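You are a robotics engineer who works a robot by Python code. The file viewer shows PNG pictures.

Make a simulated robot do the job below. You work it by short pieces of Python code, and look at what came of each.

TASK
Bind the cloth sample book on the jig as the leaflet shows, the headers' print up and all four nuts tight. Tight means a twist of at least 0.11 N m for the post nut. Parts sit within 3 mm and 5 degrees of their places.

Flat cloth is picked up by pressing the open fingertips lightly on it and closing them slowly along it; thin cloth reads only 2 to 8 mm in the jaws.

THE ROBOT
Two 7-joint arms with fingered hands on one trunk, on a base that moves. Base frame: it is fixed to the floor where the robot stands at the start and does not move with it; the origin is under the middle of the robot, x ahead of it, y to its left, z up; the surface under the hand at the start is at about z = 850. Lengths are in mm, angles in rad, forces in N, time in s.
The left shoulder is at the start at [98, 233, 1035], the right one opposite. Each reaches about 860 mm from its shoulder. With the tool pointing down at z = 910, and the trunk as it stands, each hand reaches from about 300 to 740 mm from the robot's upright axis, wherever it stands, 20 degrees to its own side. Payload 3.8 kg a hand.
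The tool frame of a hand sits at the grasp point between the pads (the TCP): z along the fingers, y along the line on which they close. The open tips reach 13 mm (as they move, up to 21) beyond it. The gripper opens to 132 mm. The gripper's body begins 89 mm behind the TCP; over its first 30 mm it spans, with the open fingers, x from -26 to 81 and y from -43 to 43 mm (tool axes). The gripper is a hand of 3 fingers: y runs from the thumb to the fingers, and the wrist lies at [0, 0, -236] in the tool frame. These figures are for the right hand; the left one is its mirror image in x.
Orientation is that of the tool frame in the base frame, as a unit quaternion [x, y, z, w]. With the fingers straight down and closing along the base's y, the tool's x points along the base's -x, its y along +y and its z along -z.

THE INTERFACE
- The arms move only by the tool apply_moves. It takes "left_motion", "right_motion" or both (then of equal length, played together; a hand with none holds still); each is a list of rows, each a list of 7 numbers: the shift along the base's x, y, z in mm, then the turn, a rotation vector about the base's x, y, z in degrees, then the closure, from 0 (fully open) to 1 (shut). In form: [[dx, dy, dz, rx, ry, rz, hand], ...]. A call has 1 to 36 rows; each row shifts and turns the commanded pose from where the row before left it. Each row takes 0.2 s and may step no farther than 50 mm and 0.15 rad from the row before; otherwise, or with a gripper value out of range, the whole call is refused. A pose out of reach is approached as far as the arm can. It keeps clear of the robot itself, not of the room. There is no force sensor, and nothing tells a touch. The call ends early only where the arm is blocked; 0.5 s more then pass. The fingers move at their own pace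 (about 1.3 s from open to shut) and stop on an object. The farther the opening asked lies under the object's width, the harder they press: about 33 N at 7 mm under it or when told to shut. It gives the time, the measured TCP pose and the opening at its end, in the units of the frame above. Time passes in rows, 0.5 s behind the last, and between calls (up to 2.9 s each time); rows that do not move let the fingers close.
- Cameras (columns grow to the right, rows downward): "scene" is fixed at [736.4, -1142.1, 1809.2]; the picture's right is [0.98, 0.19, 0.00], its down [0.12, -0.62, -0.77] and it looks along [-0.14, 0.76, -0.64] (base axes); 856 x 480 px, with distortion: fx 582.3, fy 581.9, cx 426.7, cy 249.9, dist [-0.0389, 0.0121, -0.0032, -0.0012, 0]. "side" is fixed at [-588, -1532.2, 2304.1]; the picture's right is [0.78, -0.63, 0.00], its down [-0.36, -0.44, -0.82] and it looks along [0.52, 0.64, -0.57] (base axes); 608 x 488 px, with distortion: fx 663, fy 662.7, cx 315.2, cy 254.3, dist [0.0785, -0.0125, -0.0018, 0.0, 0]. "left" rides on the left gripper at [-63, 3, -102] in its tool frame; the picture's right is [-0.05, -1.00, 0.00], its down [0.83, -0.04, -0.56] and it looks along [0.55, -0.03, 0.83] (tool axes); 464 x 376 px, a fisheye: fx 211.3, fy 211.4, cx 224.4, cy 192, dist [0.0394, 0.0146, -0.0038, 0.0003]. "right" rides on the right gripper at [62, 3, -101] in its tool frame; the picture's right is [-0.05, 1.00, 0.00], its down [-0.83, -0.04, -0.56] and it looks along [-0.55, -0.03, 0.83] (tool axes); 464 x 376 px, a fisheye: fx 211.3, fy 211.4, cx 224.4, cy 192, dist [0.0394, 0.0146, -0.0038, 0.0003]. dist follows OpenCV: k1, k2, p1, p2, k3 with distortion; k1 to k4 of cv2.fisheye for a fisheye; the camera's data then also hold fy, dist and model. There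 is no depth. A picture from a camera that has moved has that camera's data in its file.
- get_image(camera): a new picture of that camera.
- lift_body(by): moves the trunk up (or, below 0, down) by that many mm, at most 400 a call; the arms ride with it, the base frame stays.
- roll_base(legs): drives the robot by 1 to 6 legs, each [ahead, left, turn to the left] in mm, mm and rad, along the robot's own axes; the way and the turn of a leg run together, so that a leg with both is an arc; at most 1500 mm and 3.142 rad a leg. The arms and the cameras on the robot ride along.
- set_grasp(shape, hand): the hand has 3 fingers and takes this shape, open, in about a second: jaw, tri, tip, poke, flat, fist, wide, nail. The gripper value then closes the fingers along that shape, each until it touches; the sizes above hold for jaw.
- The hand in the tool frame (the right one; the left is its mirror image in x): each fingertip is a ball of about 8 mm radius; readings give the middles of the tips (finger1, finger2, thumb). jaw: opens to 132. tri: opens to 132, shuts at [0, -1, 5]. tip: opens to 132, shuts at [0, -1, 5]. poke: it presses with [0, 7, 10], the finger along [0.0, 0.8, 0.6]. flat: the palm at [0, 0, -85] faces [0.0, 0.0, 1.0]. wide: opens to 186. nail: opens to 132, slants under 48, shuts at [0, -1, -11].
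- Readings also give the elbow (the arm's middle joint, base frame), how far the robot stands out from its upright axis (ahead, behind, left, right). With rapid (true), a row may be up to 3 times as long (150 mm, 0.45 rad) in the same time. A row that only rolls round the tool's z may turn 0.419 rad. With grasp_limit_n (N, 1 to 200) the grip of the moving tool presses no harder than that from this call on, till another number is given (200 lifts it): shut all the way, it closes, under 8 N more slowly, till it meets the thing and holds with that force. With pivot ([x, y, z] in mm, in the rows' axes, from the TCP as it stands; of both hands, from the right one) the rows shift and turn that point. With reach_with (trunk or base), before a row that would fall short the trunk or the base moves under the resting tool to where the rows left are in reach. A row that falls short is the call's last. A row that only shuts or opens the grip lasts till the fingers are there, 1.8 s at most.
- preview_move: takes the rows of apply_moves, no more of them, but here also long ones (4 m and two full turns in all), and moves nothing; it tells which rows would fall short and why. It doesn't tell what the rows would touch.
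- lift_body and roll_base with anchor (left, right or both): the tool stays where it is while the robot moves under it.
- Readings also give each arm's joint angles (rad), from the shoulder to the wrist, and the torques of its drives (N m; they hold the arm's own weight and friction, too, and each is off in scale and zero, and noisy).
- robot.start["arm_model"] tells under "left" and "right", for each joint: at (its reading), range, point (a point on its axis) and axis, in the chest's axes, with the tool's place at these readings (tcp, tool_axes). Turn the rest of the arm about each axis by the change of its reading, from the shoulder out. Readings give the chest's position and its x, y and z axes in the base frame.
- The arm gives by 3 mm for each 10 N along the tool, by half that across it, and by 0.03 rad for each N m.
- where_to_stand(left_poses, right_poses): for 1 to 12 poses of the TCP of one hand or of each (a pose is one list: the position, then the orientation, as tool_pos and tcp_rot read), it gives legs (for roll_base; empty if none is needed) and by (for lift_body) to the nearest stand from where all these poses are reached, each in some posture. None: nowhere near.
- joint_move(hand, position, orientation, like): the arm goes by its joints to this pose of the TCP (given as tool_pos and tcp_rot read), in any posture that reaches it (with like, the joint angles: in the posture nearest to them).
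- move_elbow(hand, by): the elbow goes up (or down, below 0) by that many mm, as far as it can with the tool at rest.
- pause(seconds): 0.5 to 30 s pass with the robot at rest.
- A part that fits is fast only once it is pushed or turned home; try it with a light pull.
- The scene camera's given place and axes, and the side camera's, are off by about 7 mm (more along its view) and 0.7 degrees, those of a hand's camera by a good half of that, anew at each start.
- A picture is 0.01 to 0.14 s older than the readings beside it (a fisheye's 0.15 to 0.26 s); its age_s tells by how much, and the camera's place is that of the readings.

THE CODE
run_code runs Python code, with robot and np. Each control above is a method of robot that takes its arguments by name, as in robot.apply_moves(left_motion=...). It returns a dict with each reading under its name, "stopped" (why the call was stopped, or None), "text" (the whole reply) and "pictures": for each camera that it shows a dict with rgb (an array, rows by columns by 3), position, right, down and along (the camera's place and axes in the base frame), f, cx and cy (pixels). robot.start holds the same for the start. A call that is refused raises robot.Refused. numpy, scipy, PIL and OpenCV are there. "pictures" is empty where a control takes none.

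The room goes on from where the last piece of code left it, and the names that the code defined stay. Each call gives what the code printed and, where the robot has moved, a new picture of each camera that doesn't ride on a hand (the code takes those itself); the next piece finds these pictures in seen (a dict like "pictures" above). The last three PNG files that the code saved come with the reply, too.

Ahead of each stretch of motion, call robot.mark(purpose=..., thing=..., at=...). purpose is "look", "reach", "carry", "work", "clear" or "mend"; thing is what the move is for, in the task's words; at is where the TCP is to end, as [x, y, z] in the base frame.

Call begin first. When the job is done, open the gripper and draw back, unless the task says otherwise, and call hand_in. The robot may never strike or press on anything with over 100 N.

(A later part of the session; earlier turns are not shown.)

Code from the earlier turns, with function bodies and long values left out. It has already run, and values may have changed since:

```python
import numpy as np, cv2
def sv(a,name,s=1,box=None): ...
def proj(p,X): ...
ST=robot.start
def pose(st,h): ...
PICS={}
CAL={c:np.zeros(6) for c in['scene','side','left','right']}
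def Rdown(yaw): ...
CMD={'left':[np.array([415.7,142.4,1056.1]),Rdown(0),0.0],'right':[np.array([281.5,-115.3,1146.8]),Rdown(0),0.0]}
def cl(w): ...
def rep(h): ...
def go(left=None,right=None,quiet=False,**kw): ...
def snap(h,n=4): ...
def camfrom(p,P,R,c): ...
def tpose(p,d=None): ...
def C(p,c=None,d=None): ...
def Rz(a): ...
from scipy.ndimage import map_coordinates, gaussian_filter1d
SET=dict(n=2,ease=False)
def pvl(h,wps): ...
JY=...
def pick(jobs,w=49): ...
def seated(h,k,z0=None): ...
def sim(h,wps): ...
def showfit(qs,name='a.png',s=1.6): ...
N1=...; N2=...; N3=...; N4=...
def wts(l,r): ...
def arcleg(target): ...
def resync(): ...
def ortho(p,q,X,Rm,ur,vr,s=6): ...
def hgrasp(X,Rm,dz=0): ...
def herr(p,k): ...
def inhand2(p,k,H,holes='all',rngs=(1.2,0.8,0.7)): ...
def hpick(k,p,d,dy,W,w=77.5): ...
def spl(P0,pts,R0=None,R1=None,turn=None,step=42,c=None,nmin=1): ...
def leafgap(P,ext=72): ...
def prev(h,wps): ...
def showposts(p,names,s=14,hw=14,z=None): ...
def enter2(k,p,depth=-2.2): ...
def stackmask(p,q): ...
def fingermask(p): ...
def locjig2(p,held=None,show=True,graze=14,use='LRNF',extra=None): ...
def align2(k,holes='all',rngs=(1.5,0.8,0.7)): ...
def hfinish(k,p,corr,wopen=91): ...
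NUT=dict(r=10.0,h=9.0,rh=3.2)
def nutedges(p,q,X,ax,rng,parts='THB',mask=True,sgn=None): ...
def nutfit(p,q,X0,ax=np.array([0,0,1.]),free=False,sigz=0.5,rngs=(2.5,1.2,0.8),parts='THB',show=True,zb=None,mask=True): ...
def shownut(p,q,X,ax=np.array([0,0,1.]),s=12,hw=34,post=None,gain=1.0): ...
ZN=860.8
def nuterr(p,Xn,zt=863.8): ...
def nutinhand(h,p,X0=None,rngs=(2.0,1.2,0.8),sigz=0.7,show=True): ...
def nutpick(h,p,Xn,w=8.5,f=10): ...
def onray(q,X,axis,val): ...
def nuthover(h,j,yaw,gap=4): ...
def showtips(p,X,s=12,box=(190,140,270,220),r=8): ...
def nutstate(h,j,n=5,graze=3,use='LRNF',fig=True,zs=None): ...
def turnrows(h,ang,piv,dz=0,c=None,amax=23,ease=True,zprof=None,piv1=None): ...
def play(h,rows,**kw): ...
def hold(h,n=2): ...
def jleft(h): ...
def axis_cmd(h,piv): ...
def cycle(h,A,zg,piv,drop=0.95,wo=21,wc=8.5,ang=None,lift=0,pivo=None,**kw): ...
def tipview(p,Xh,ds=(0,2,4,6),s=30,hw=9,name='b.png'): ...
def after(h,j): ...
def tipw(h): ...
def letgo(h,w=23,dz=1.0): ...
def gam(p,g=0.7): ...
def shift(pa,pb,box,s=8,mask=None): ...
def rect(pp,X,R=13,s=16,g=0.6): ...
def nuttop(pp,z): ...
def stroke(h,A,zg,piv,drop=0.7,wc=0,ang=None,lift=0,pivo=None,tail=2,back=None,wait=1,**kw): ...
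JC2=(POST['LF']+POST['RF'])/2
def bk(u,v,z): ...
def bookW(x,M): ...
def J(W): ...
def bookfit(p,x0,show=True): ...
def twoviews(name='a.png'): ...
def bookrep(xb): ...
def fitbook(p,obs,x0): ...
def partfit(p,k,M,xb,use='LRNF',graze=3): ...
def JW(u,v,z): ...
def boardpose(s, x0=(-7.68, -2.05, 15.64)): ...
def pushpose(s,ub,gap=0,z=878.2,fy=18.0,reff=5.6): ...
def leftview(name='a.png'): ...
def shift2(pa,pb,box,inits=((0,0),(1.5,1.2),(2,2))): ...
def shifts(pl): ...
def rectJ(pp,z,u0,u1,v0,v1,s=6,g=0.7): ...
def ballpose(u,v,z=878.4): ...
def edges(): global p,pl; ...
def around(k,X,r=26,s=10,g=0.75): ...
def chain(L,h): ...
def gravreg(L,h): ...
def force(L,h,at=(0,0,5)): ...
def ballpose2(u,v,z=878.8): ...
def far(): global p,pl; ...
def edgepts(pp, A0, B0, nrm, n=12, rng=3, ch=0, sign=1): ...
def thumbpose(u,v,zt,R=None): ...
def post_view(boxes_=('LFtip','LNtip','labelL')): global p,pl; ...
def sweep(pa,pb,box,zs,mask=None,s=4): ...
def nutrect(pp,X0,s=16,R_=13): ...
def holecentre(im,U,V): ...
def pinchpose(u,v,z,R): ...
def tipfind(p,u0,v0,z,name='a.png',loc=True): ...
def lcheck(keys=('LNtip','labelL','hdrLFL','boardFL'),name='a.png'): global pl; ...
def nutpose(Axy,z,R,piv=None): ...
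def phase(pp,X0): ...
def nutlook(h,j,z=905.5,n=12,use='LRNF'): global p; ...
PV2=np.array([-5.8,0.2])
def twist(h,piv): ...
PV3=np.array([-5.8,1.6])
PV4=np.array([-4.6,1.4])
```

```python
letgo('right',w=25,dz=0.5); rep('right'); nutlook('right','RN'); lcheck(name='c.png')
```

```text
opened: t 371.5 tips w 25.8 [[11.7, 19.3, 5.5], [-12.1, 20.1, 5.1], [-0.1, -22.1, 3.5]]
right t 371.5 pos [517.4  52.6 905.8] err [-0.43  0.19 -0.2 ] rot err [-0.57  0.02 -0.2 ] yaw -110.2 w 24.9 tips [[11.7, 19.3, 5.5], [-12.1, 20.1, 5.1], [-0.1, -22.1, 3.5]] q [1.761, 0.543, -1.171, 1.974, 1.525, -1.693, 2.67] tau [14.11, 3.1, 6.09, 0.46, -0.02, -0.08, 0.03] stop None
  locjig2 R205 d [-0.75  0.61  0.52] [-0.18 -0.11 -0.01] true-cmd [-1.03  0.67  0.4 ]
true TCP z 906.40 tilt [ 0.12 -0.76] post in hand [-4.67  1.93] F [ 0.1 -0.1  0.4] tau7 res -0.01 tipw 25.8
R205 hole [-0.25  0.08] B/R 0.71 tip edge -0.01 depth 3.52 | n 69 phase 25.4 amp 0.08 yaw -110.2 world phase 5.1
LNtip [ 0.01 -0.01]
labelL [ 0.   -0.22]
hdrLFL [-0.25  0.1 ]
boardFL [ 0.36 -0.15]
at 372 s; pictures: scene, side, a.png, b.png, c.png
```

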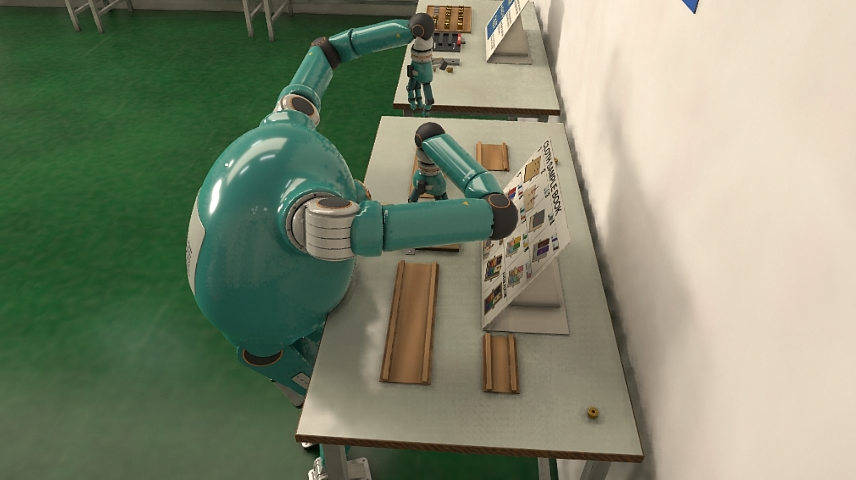

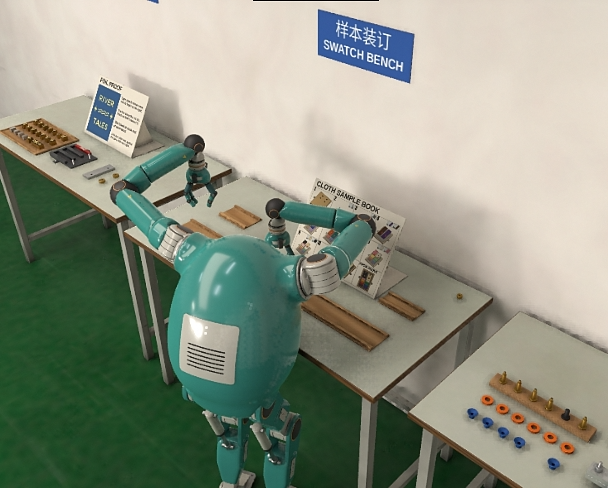

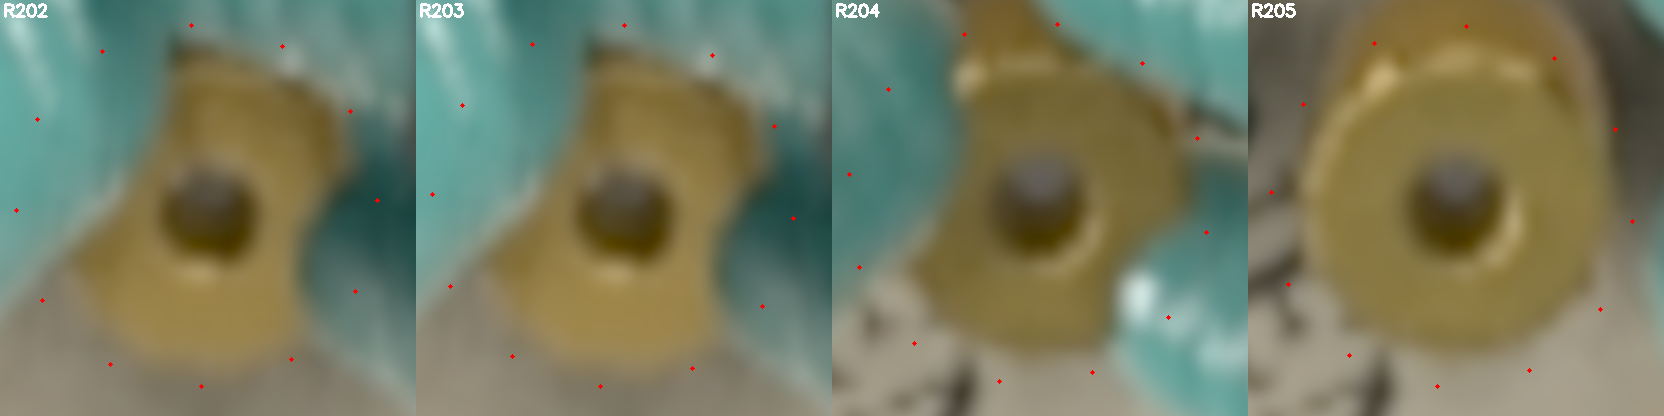

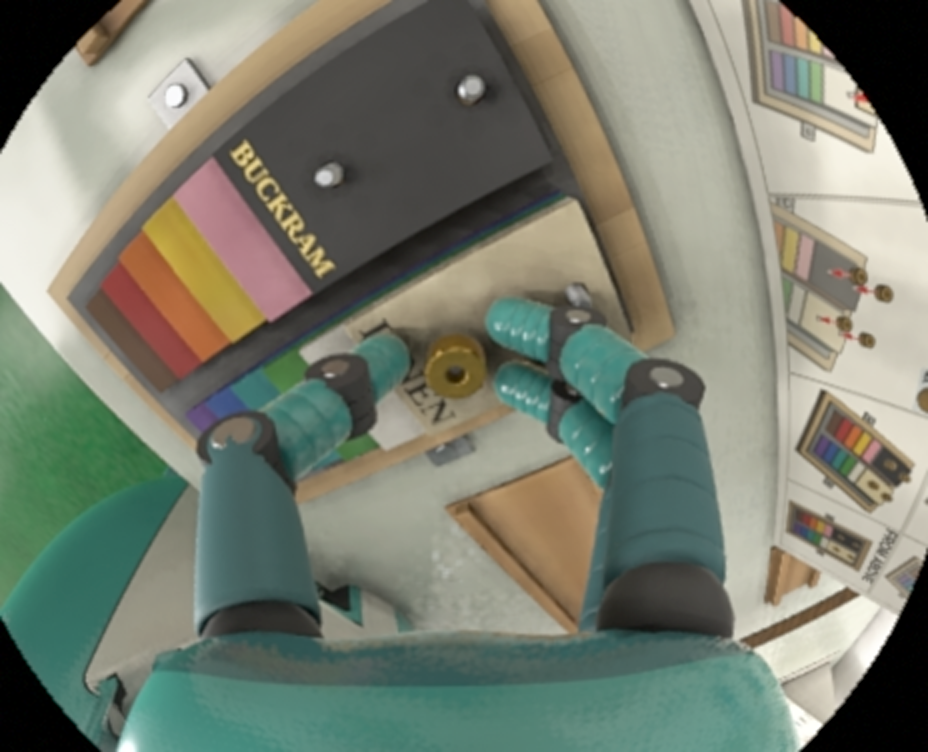

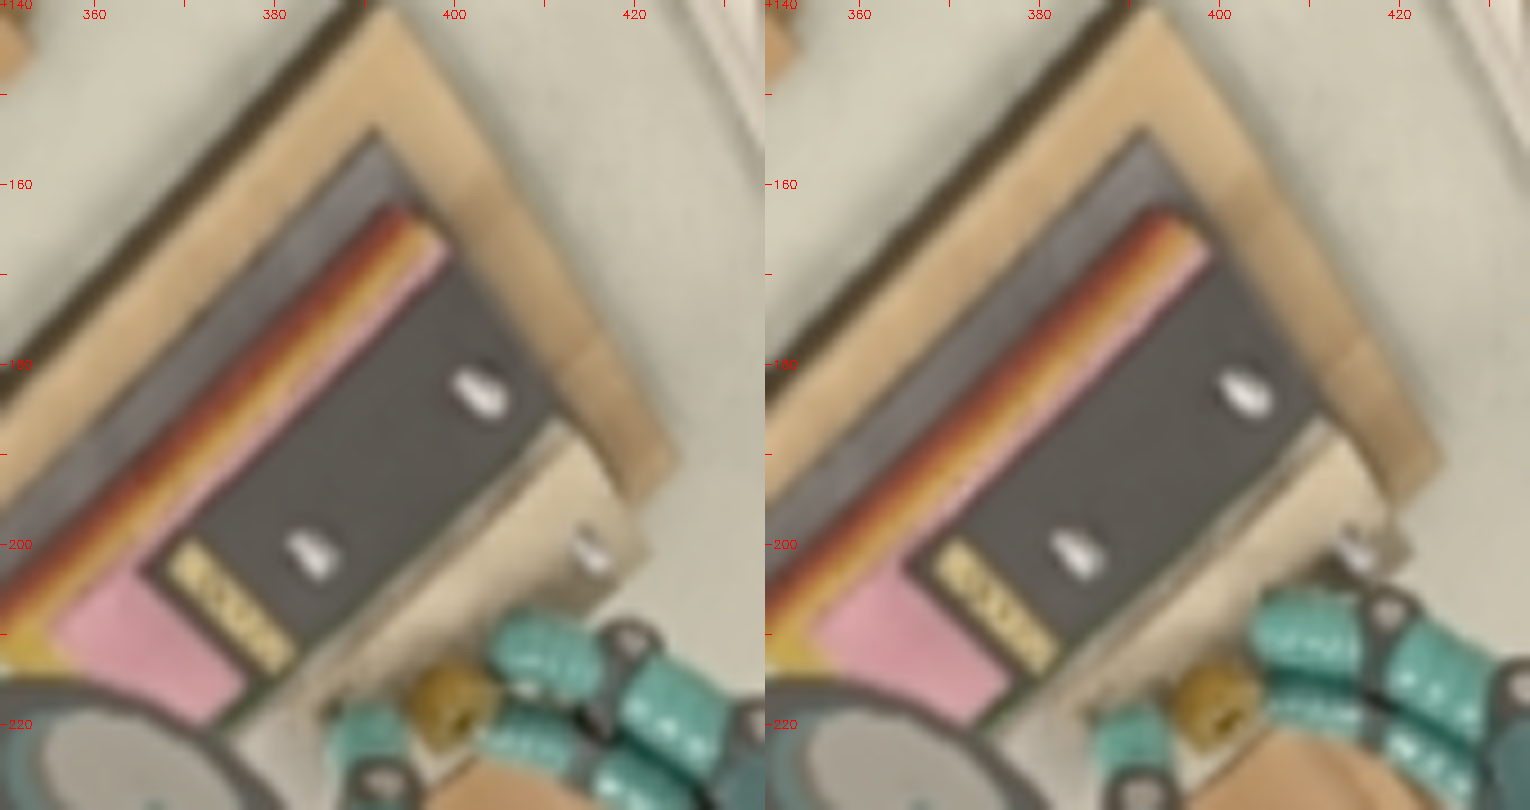

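```python
def sweep2(pa,pb,box,zs,s=4):
    u0,u1,v0,v1=box; U,V=np.meshgrid(np.arange(u0,u1,1/s),np.arange(v0,v1,1/s)); out=[]
    oa,ob=np.array(C(pa)['position']),np.array(C(pb)['position']); bl=(ob-oa)*[1,1,0]; nb=np.cross([0,0,1],bl/np.linalg.norm(bl))
    for z in zs:
        best=(-1,0); Pw=JC2+np.stack([U,V,0*U],-1)@Rz(JY).T; Pw[...,2]=z
        def im(pp,d=0):
            uv=proj(C(pp),Pw.reshape(-1,3)+d); return map_coordinates(pp['rgb'].astype(float).mean(2),uv[:,::-1].T,order=1)
        a=im(pa)
        for dv in np.arange(-1,1.01,0.25):
            c=np.corrcoef(a,im(pb,dv*nb))[0,1]
            if c>best[0]: best=(c,dv)
        out.append(best)
    out=np.array(out); i=np.argmax(out[:,0]); return round(float(zs[i]),2),out[i].round(2)
zs=np.arange(888,899,0.1)
print('BUCKRAM 196/205',sweep2(PICS['R196'],PICS['R205'],(-69,-57,15,58),zs))
print('BUCKRAM 202/205',sweep2(PICS['R202'],PICS['R205'],(-69,-57,15,58),zs))
print('BUCKRAM 202/196',sweep2(PICS['R202'],PICS['R196'],(-69,-57,15,58),zs))
print('nut hole 199/205',sweep2(PICS['R199'],PICS['R205'],(-50,-40,-40,-30),np.arange(900,910,0.1)))
print('nut hole 202/196',sweep2(PICS['R202'],PICS['R196'],(-49,-41,-39,-31),np.arange(900,910,0.1)))
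ims=[np.hstack([rectJ(PICS[k],z,-75,-15,-65,-5,s=7,g=0.8) for z in(891.8,895.3,905.3)]) for k in('R196','R199','R205')]
sv(np.vstack(ims),'a.png',1)
ims=[np.hstack([rectJ(PICS[k],z,-12,12,-47,-23,s=14,g=0.8) for k in('R196','R199','R201','R202','R204')]) for z in(891.8,901.3)]
sv(np.vstack(ims),'b.png',1)
```

```text
BUCKRAM 196/205 (891.4, array([0.93, 0.  ]))
BUCKRAM 202/205 (892.6, array([0.95, 0.  ]))
BUCKRAM 202/196 (892.5, array([ 0.96, -0.25]))
nut hole 199/205 (905.8, array([ 0.82, -0.5 ]))
nut hole 202/196 (906.5, array([ 0.83, -0.5 ]))
at 372 s; pictures: a.png, b.png
```

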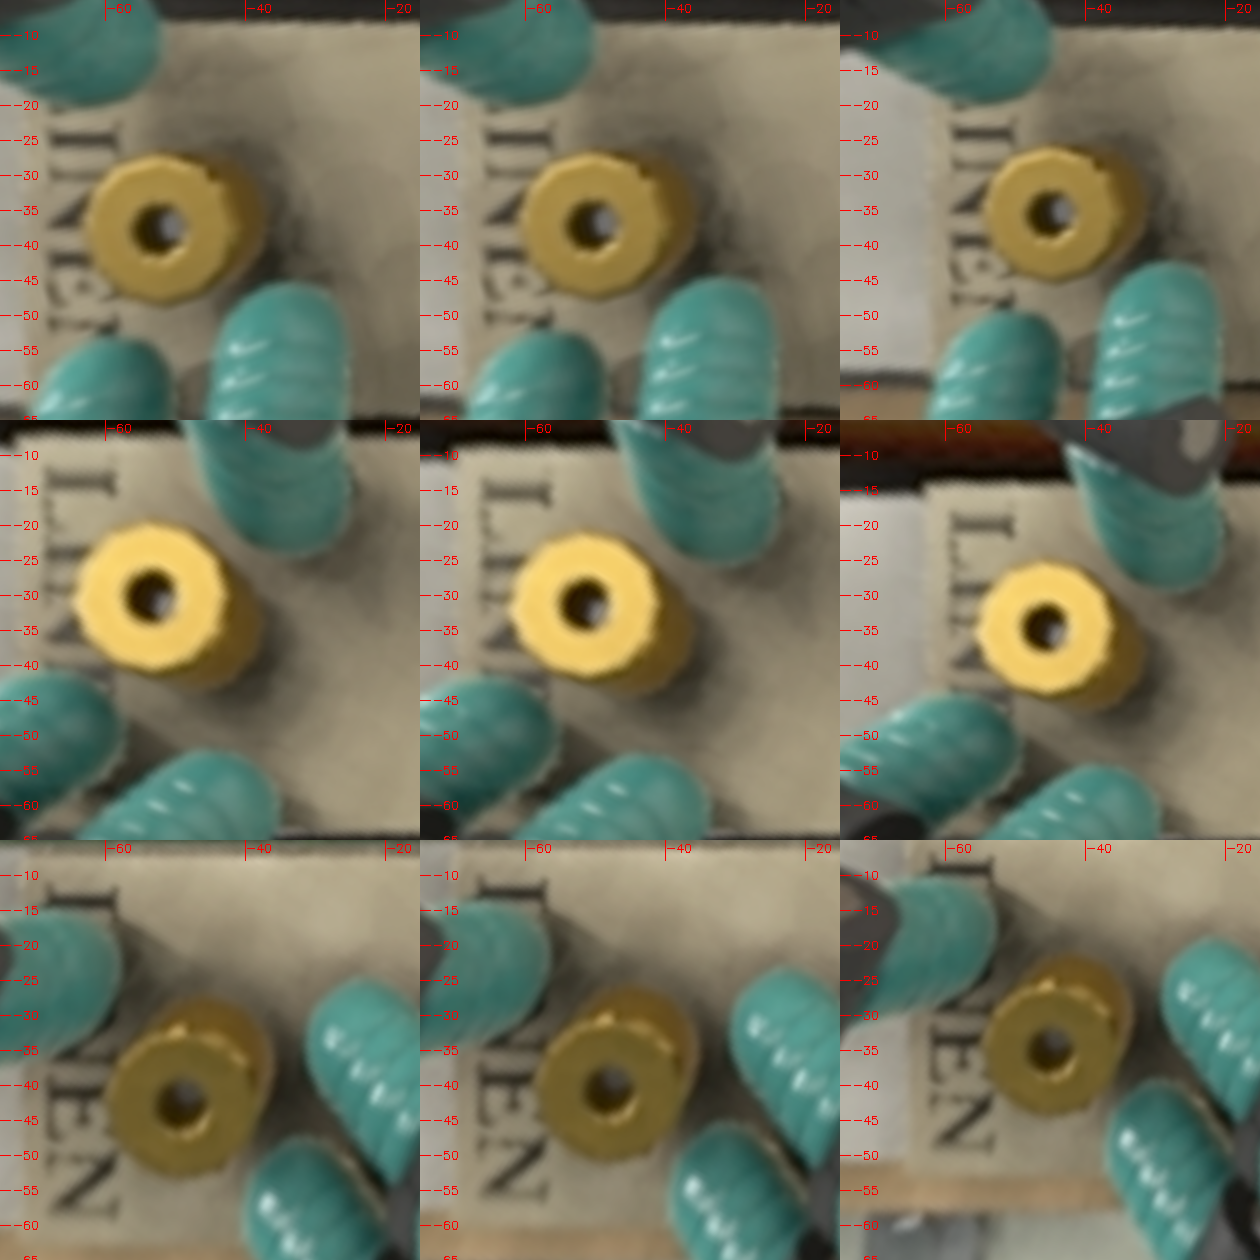

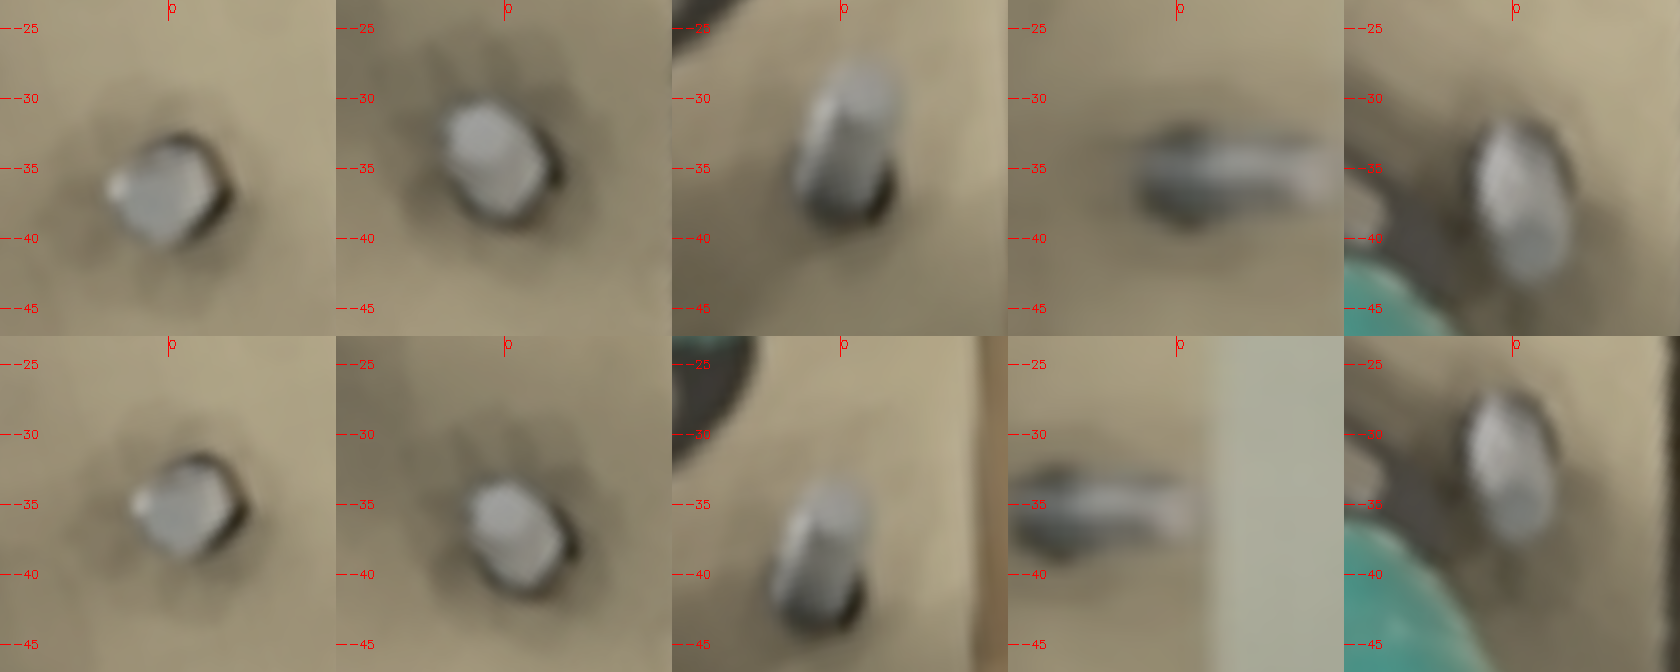

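```python
LO=np.array([765,-294.5,0])+Rz(7.3)@[-63,0,853]; LA=Rz(7.3)@[0,-1,0]; LB=Rz(7.3)@np.array([0.6,0,1])/np.hypot(0.6,1)
def leafW(a,b): return LO+np.multiply.outer(a,LA)+np.multiply.outer(b,LB)
def leafrect(pp,a0,a1,b0,b1,s=4,g=1.0):
    Aa,Bb=np.meshgrid(np.arange(a0,a1,1/s),np.arange(b1,b0,-1/s)); uv=proj(C(pp),leafW(Aa,Bb).reshape(-1,3)).reshape(Aa.shape+(2,)).astype(np.float32)
    im=cv2.remap(gam(pp,g)['rgb'],uv[...,0],uv[...,1],cv2.INTER_CUBIC).copy()
    for a in range(int(np.ceil(a0/20))*20,int(a1),20): cv2.putText(im,str(a),(int((a-a0)*s),12),0,0.35,(255,0,0),1)
    for b in range(int(np.ceil(b0/20))*20,int(b1),20): cv2.putText(im,str(b),(2,int((b1-b)*s)+4),0,0.35,(255,0,0),1)
    return im
sv(np.vstack([leafrect(PICS[k],-480,10,-10,130,s=3.4) for k in('R204','R175','R202')]),'a.png',1)
```

```text
at 372 s; pictures: a.png
```

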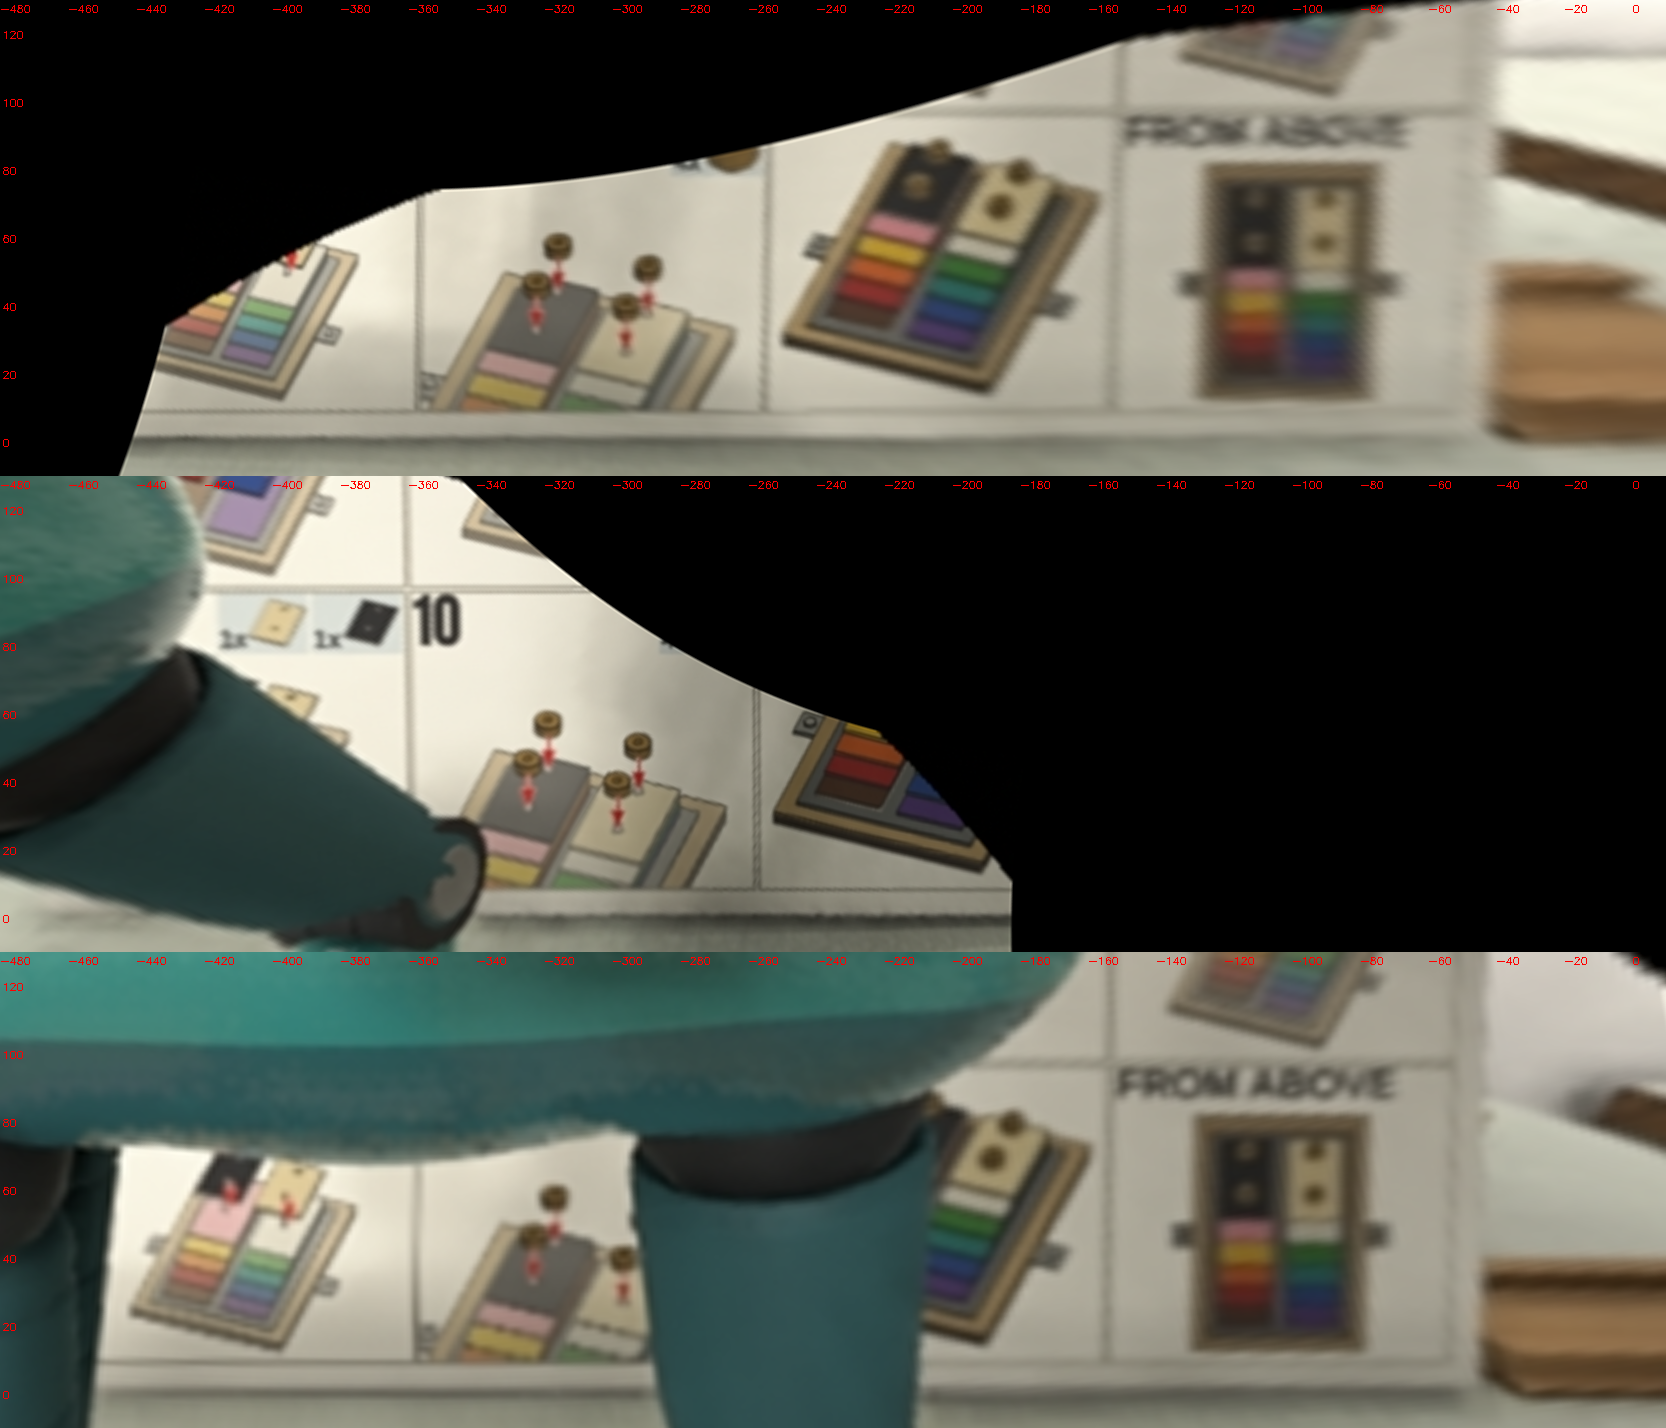

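```python
print(N1,N2,N3,N4,NUT,ZN)
Xp=leafW(-200,75); print(Xp)
for yaw,Pq in((-83,[625,-160,935]),(-70,[625,-150,935]),(-60,[630,-140,925]),(-83,[630,-165,915])):
    R=Rdown(yaw); q=camfrom(PICS['R205'],np.array(Pq,float),R,CAL['right']); print(yaw,Pq,np.round(q['position']),round(np.linalg.norm(q['position']-Xp)),proj(q,leafW(np.array([-235,-165,-200,-255,-195]),np.array([90,72,75,30,15]))).round().tolist(),'gap',round(leafgap(Pq,45)))
pvl('right',[dict(P=CMD['right'][0]+[0,0,28]),dict(P=[580,-40,945],turn=18),dict(P=[625,-150,935],turn=22),dict(P=[655,-260,965],turn=10),dict(P=[705,-385,955],turn=10),dict(P=[850,-435,930],turn=10),dict(P=[933,-435,884],turn=10)])
```

```text
[ 752.4 -508.8  864. ] [ 933.5 -435.7  864. ] [841.  498.6 864. ] [744.8 356.3 864. ] {'r': 9.95, 'h': 10.0, 'rh': 3.35} 860.8
[715.37 -99.22 917.31]
-83 [625, -160, 935] [ 621.  -94. 1047.] 160 [[394.0, 50.0], [353.0, 146.0], [366.0, 100.0], [317.0, 20.0], [299.0, 93.0]] gap 61
-70 [625, -150, 935] [ 606.  -86. 1047.] 170 [[400.0, 108.0], [341.0, 183.0], [363.0, 145.0], [336.0, 59.0], [302.0, 121.0]] gap 60
-60 [630, -140, 925] [ 600.  -81. 1037.] 167 [[397.0, 152.0], [325.0, 213.0], [353.0, 181.0], [343.0, 89.0], [296.0, 145.0]] gap 49
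-83 [630, -165, 915] [ 626.  -99. 1027.] 141 [[414.0, 39.0], [365.0, 150.0], [380.0, 97.0], [322.0, 6.0], [303.0, 89.0]] gap 47
every row is in reach
right fingertips at the last pose, as now bent (base frame): [[931.0, -412.0, 879.0], [952.0, -423.0, 879.0], [920.0, -454.0, 880.0]]
at 372 s; pictures: scene, side
```

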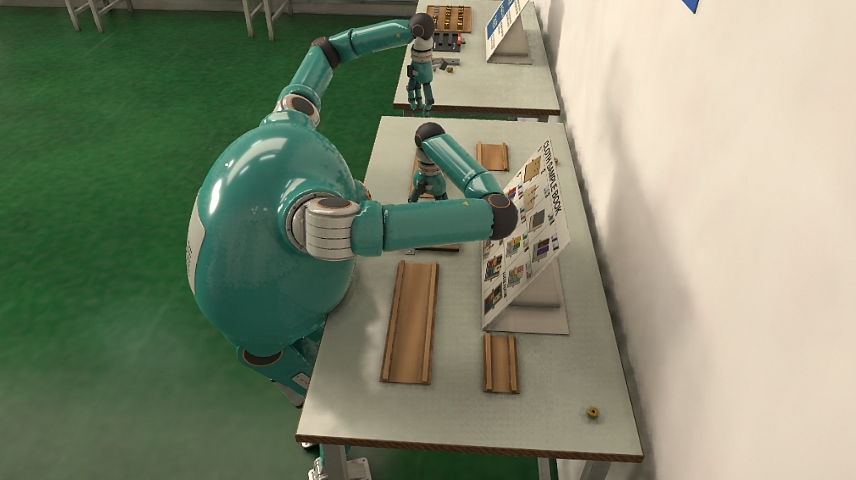

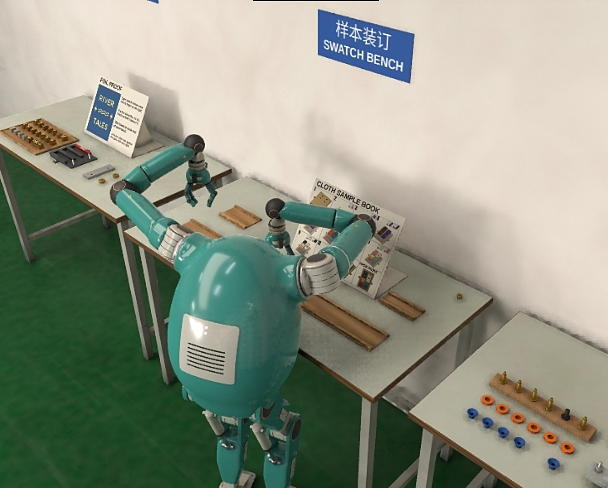

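```python
robot.mark(purpose='reach',thing='second post nut',at=[933.5,-435.7,864.0])
P0,R0_,c0=CMD['right']
wp=[dict(P=P0+[0,0,14],n=1)]+spl(P0+[0,0,14],[P0+[8,-8,32],[580,-45,942],[628,-158,925]],R0=R0_,R1=Rdown(-80),step=38,c=(c0,cl(36)))+[SET]
prev('right',wp); go(right=wp)
p=snap('right',30); PICS['leaf']=p
sv(leafrect(p,-265,-150,5,100,s=12),'a.png',1); sv(p['rgb'],'b.png',3)
```

```text
10 rows: every row is in reach
right fingertips at the last pose, as now bent (base frame): [[644.0, -143.0, 920.0], [649.0, -166.0, 921.0], [605.0, -162.0, 921.0]]
right t 373.9 pos [ 626.9 -160.   923.8] err [-1.1 -2.  -1.2] rot err [-0.47 -0.2  -0.02] yaw -80.0 w 34.8 tips [[11.5, 26.1, 6.2], [-11.8, 26.0, 4.7], [0.2, -27.1, 4.0]] q [1.44, 1.349, -0.899, 2.403, 1.662, -1.641, 1.749] tau [9.97, 4.66, 5.0, -0.6, -0.04, -0.07, 0.08] stop None
at 374 s; pictures: scene, side, a.png, b.png
```

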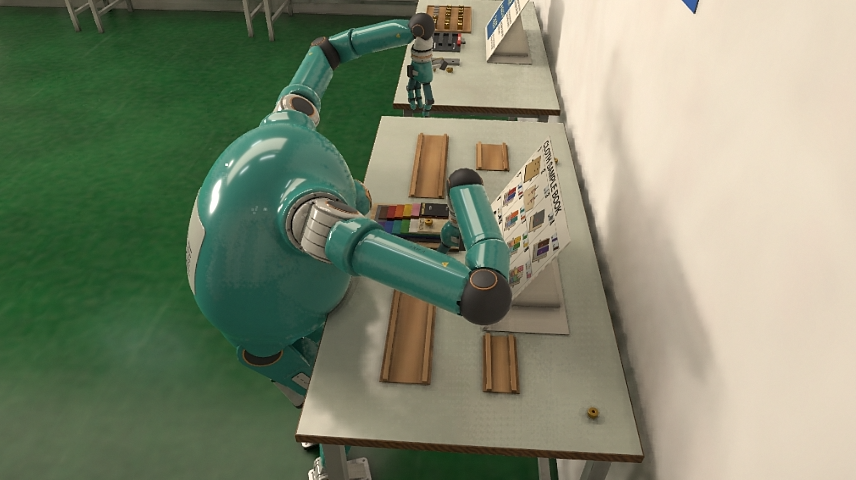

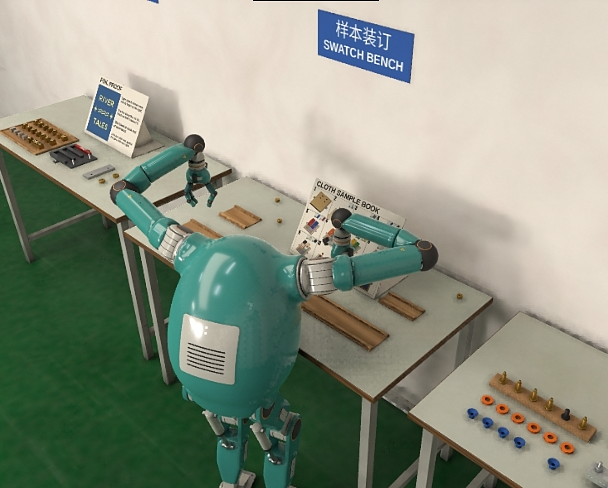

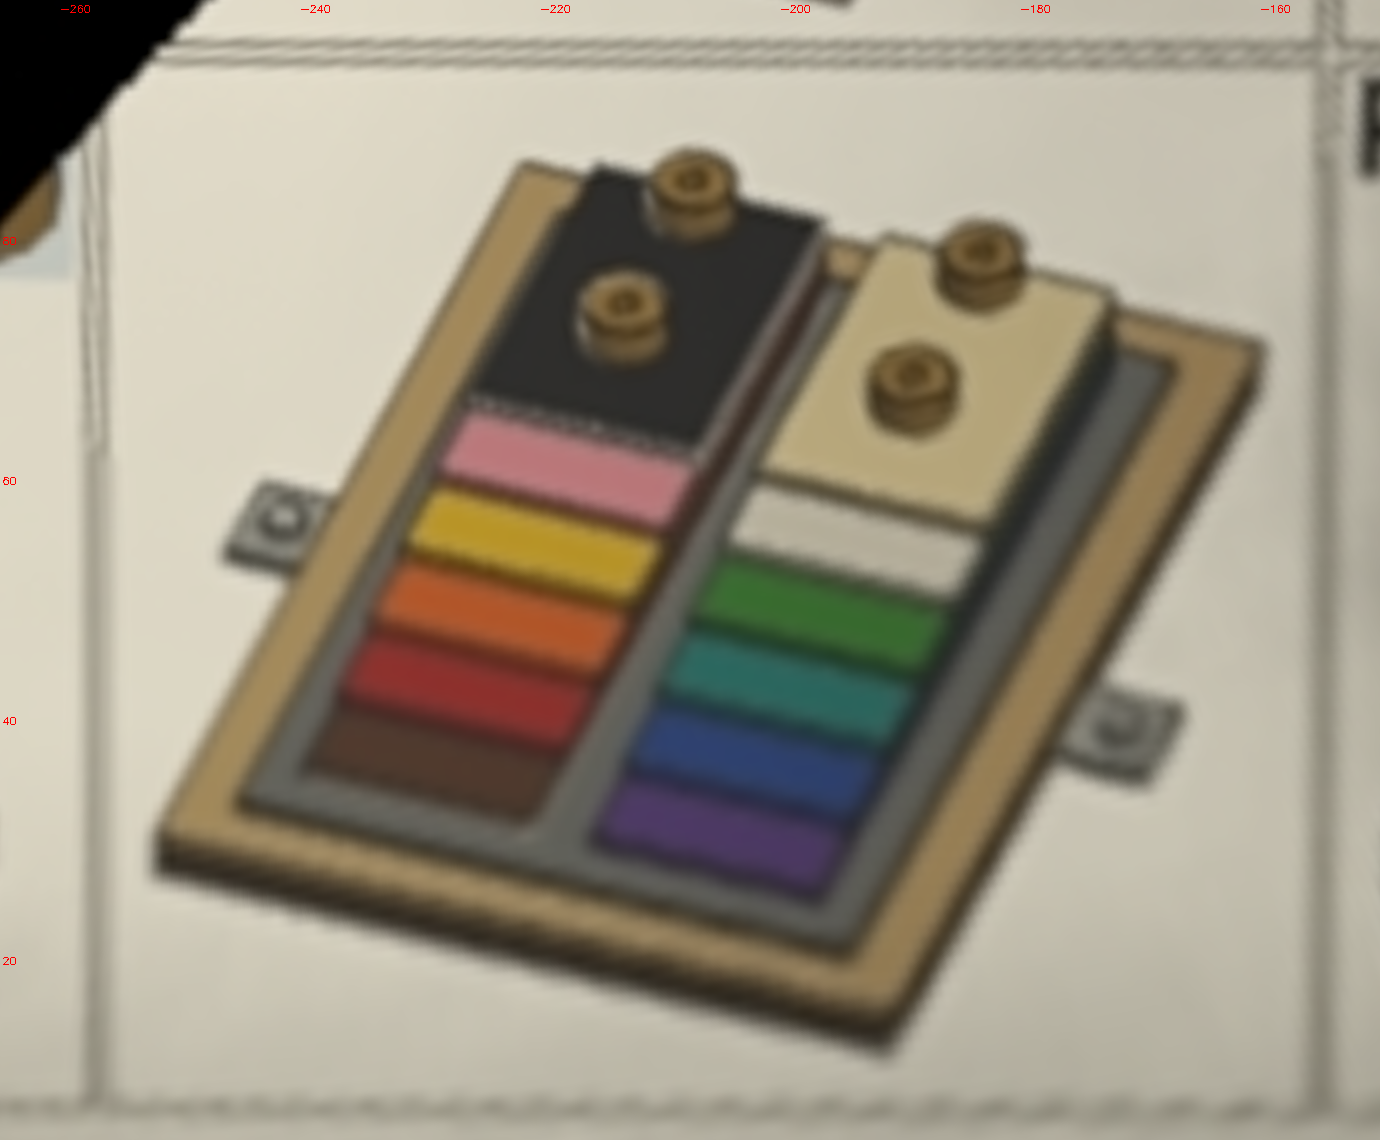

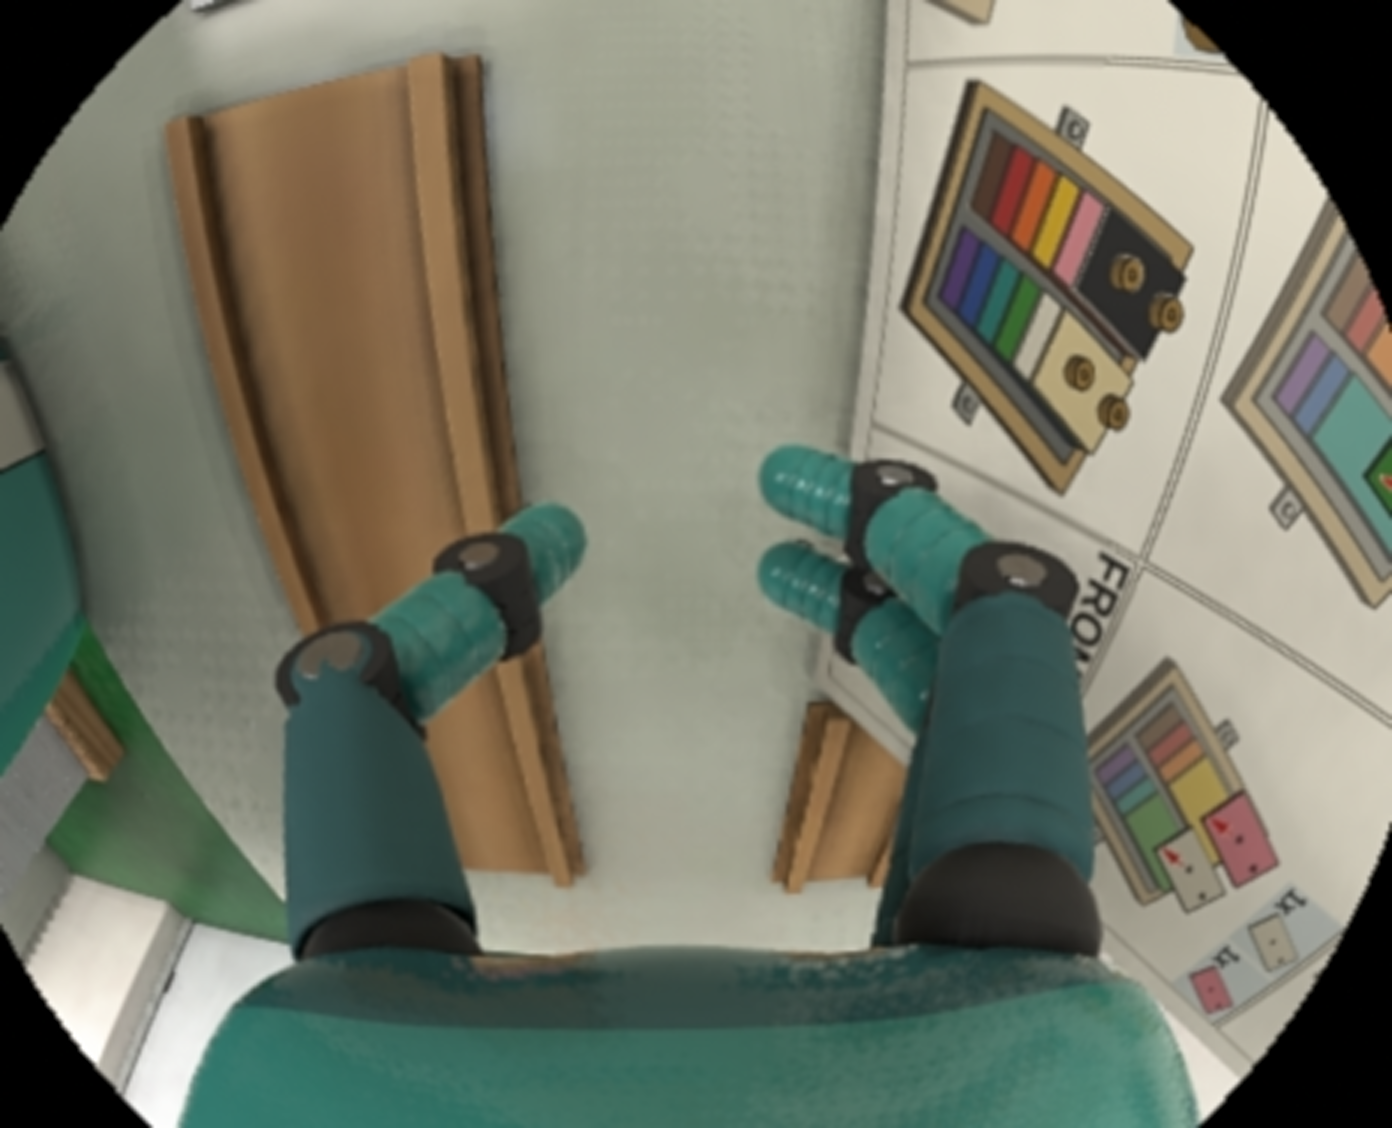

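```python
P0,R0_,c0=CMD['right']; Rk=Rdown(55)
Ph=np.r_[N2[:2],884]-Rk@np.array([0,2.0,0])
wp=spl(P0,[[655,-260,955],[705,-385,950],[830,-432,935],Ph+[-8,0,22],Ph],R0=R0_,turn=135,step=32)+[SET]
print(len(wp),[round(leafgap(x,45)) for x in sim('right',wp)]); prev('right',wp)
```

```text
18 [57, 59, 59, 55, 51, 46, 68, 96, 117, 133, 147, 157, 165, 171, 176, 180, 182, 182, 182]
19 rows: every row is in reach
right fingertips at the last pose, as now bent (base frame): [[905.0, -431.0, 878.0], [919.0, -412.0, 879.0], [956.0, -452.0, 880.0]]
at 374 s; pictures: scene, side
```

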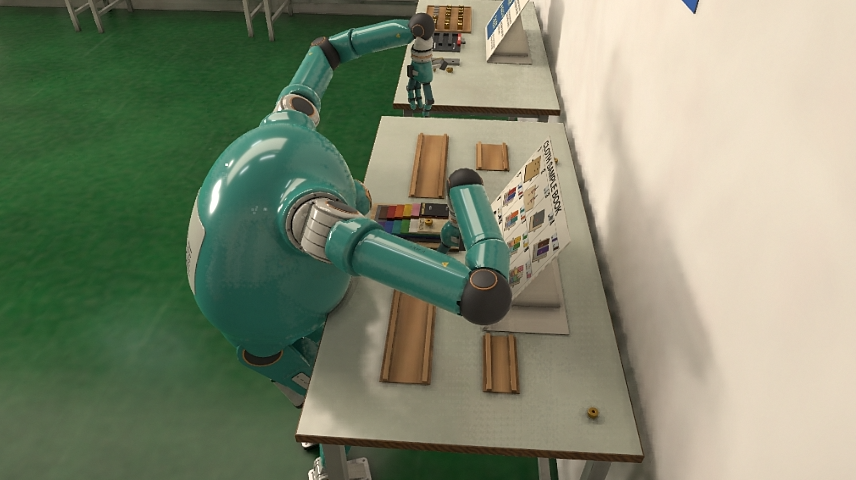

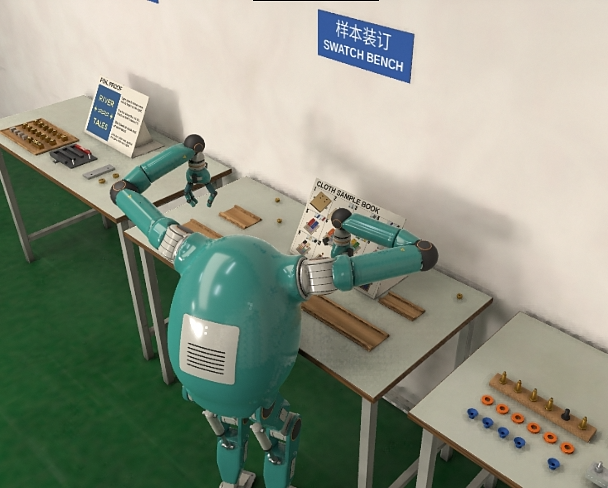

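```python
go(right=wp,grasp_limit_n=10)
p=snap('right',8); X=nutfit(p,C(p),np.r_[N2[:2],ZN],rngs=(4,2.5,1.2,0.8)); sv(np.hstack([shownut(p,C(p),X,s=10),cv2.resize(p['rgb'],(839,680))]),'a.png'); print(tpose(p)[0])
```

```text
right t 377.9 pos [ 936.  -436.7  883.9] err [ 0.86  0.15 -0.1 ] rot err [ 0.31 -0.1   0.18] yaw 55.2 w 35.0 tips [[11.5, 26.1, 6.2], [-11.8, 26.0, 4.7], [0.2, -27.1, 4.0]] q [1.243, 1.642, -1.075, 1.189, 1.787, -1.403, -2.142] tau [8.74, 11.43, 5.18, -1.03, -0.09, 0.02, 0.08] stop None
nut [ 935.58 -431.39  856.72]  {'T': (59, 0.0, 0.3), 'H': (30, -0.3, 0.3), 'B': (21, -0.1, 0.19)}
[ 937.14 -436.76  884.3 ]
at 378 s; pictures: scene, side
```

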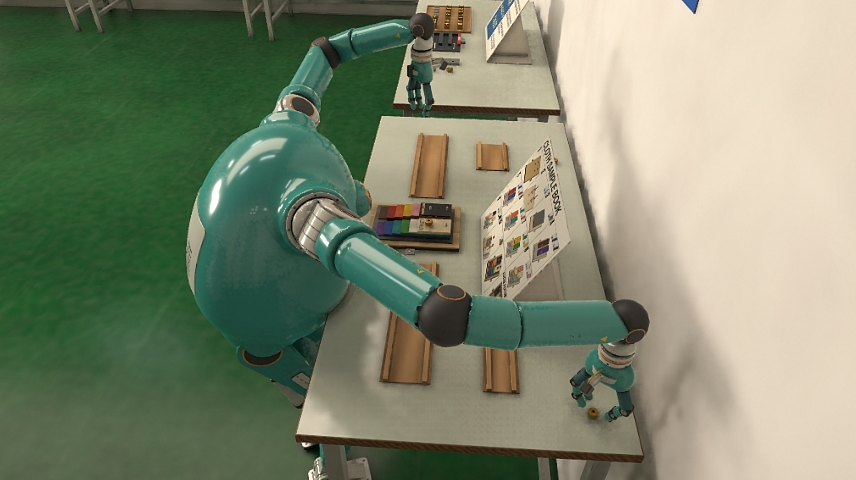

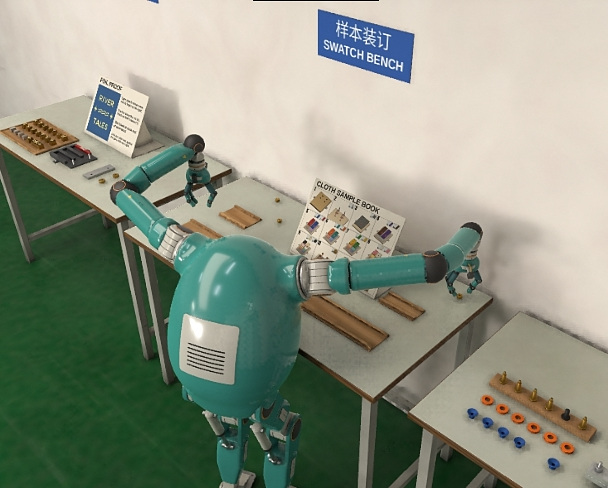

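```python
X1_=nutfit(p,C(p),np.r_[N2[:2],ZN],rngs=(4,2.5,1.2,0.8),sigz=0.02)
sv(np.vstack([shownut(p,C(p),X,s=10),shownut(p,C(p),X1_,s=10)]),'a.png',1)
```

```text
nut [ 934.56 -433.07  860.8 ]  {'T': (58, -0.46, 0.52), 'H': (30, -0.34, 0.34), 'B': (21, -0.52, 0.6)}
at 378 s; pictures: a.png
```

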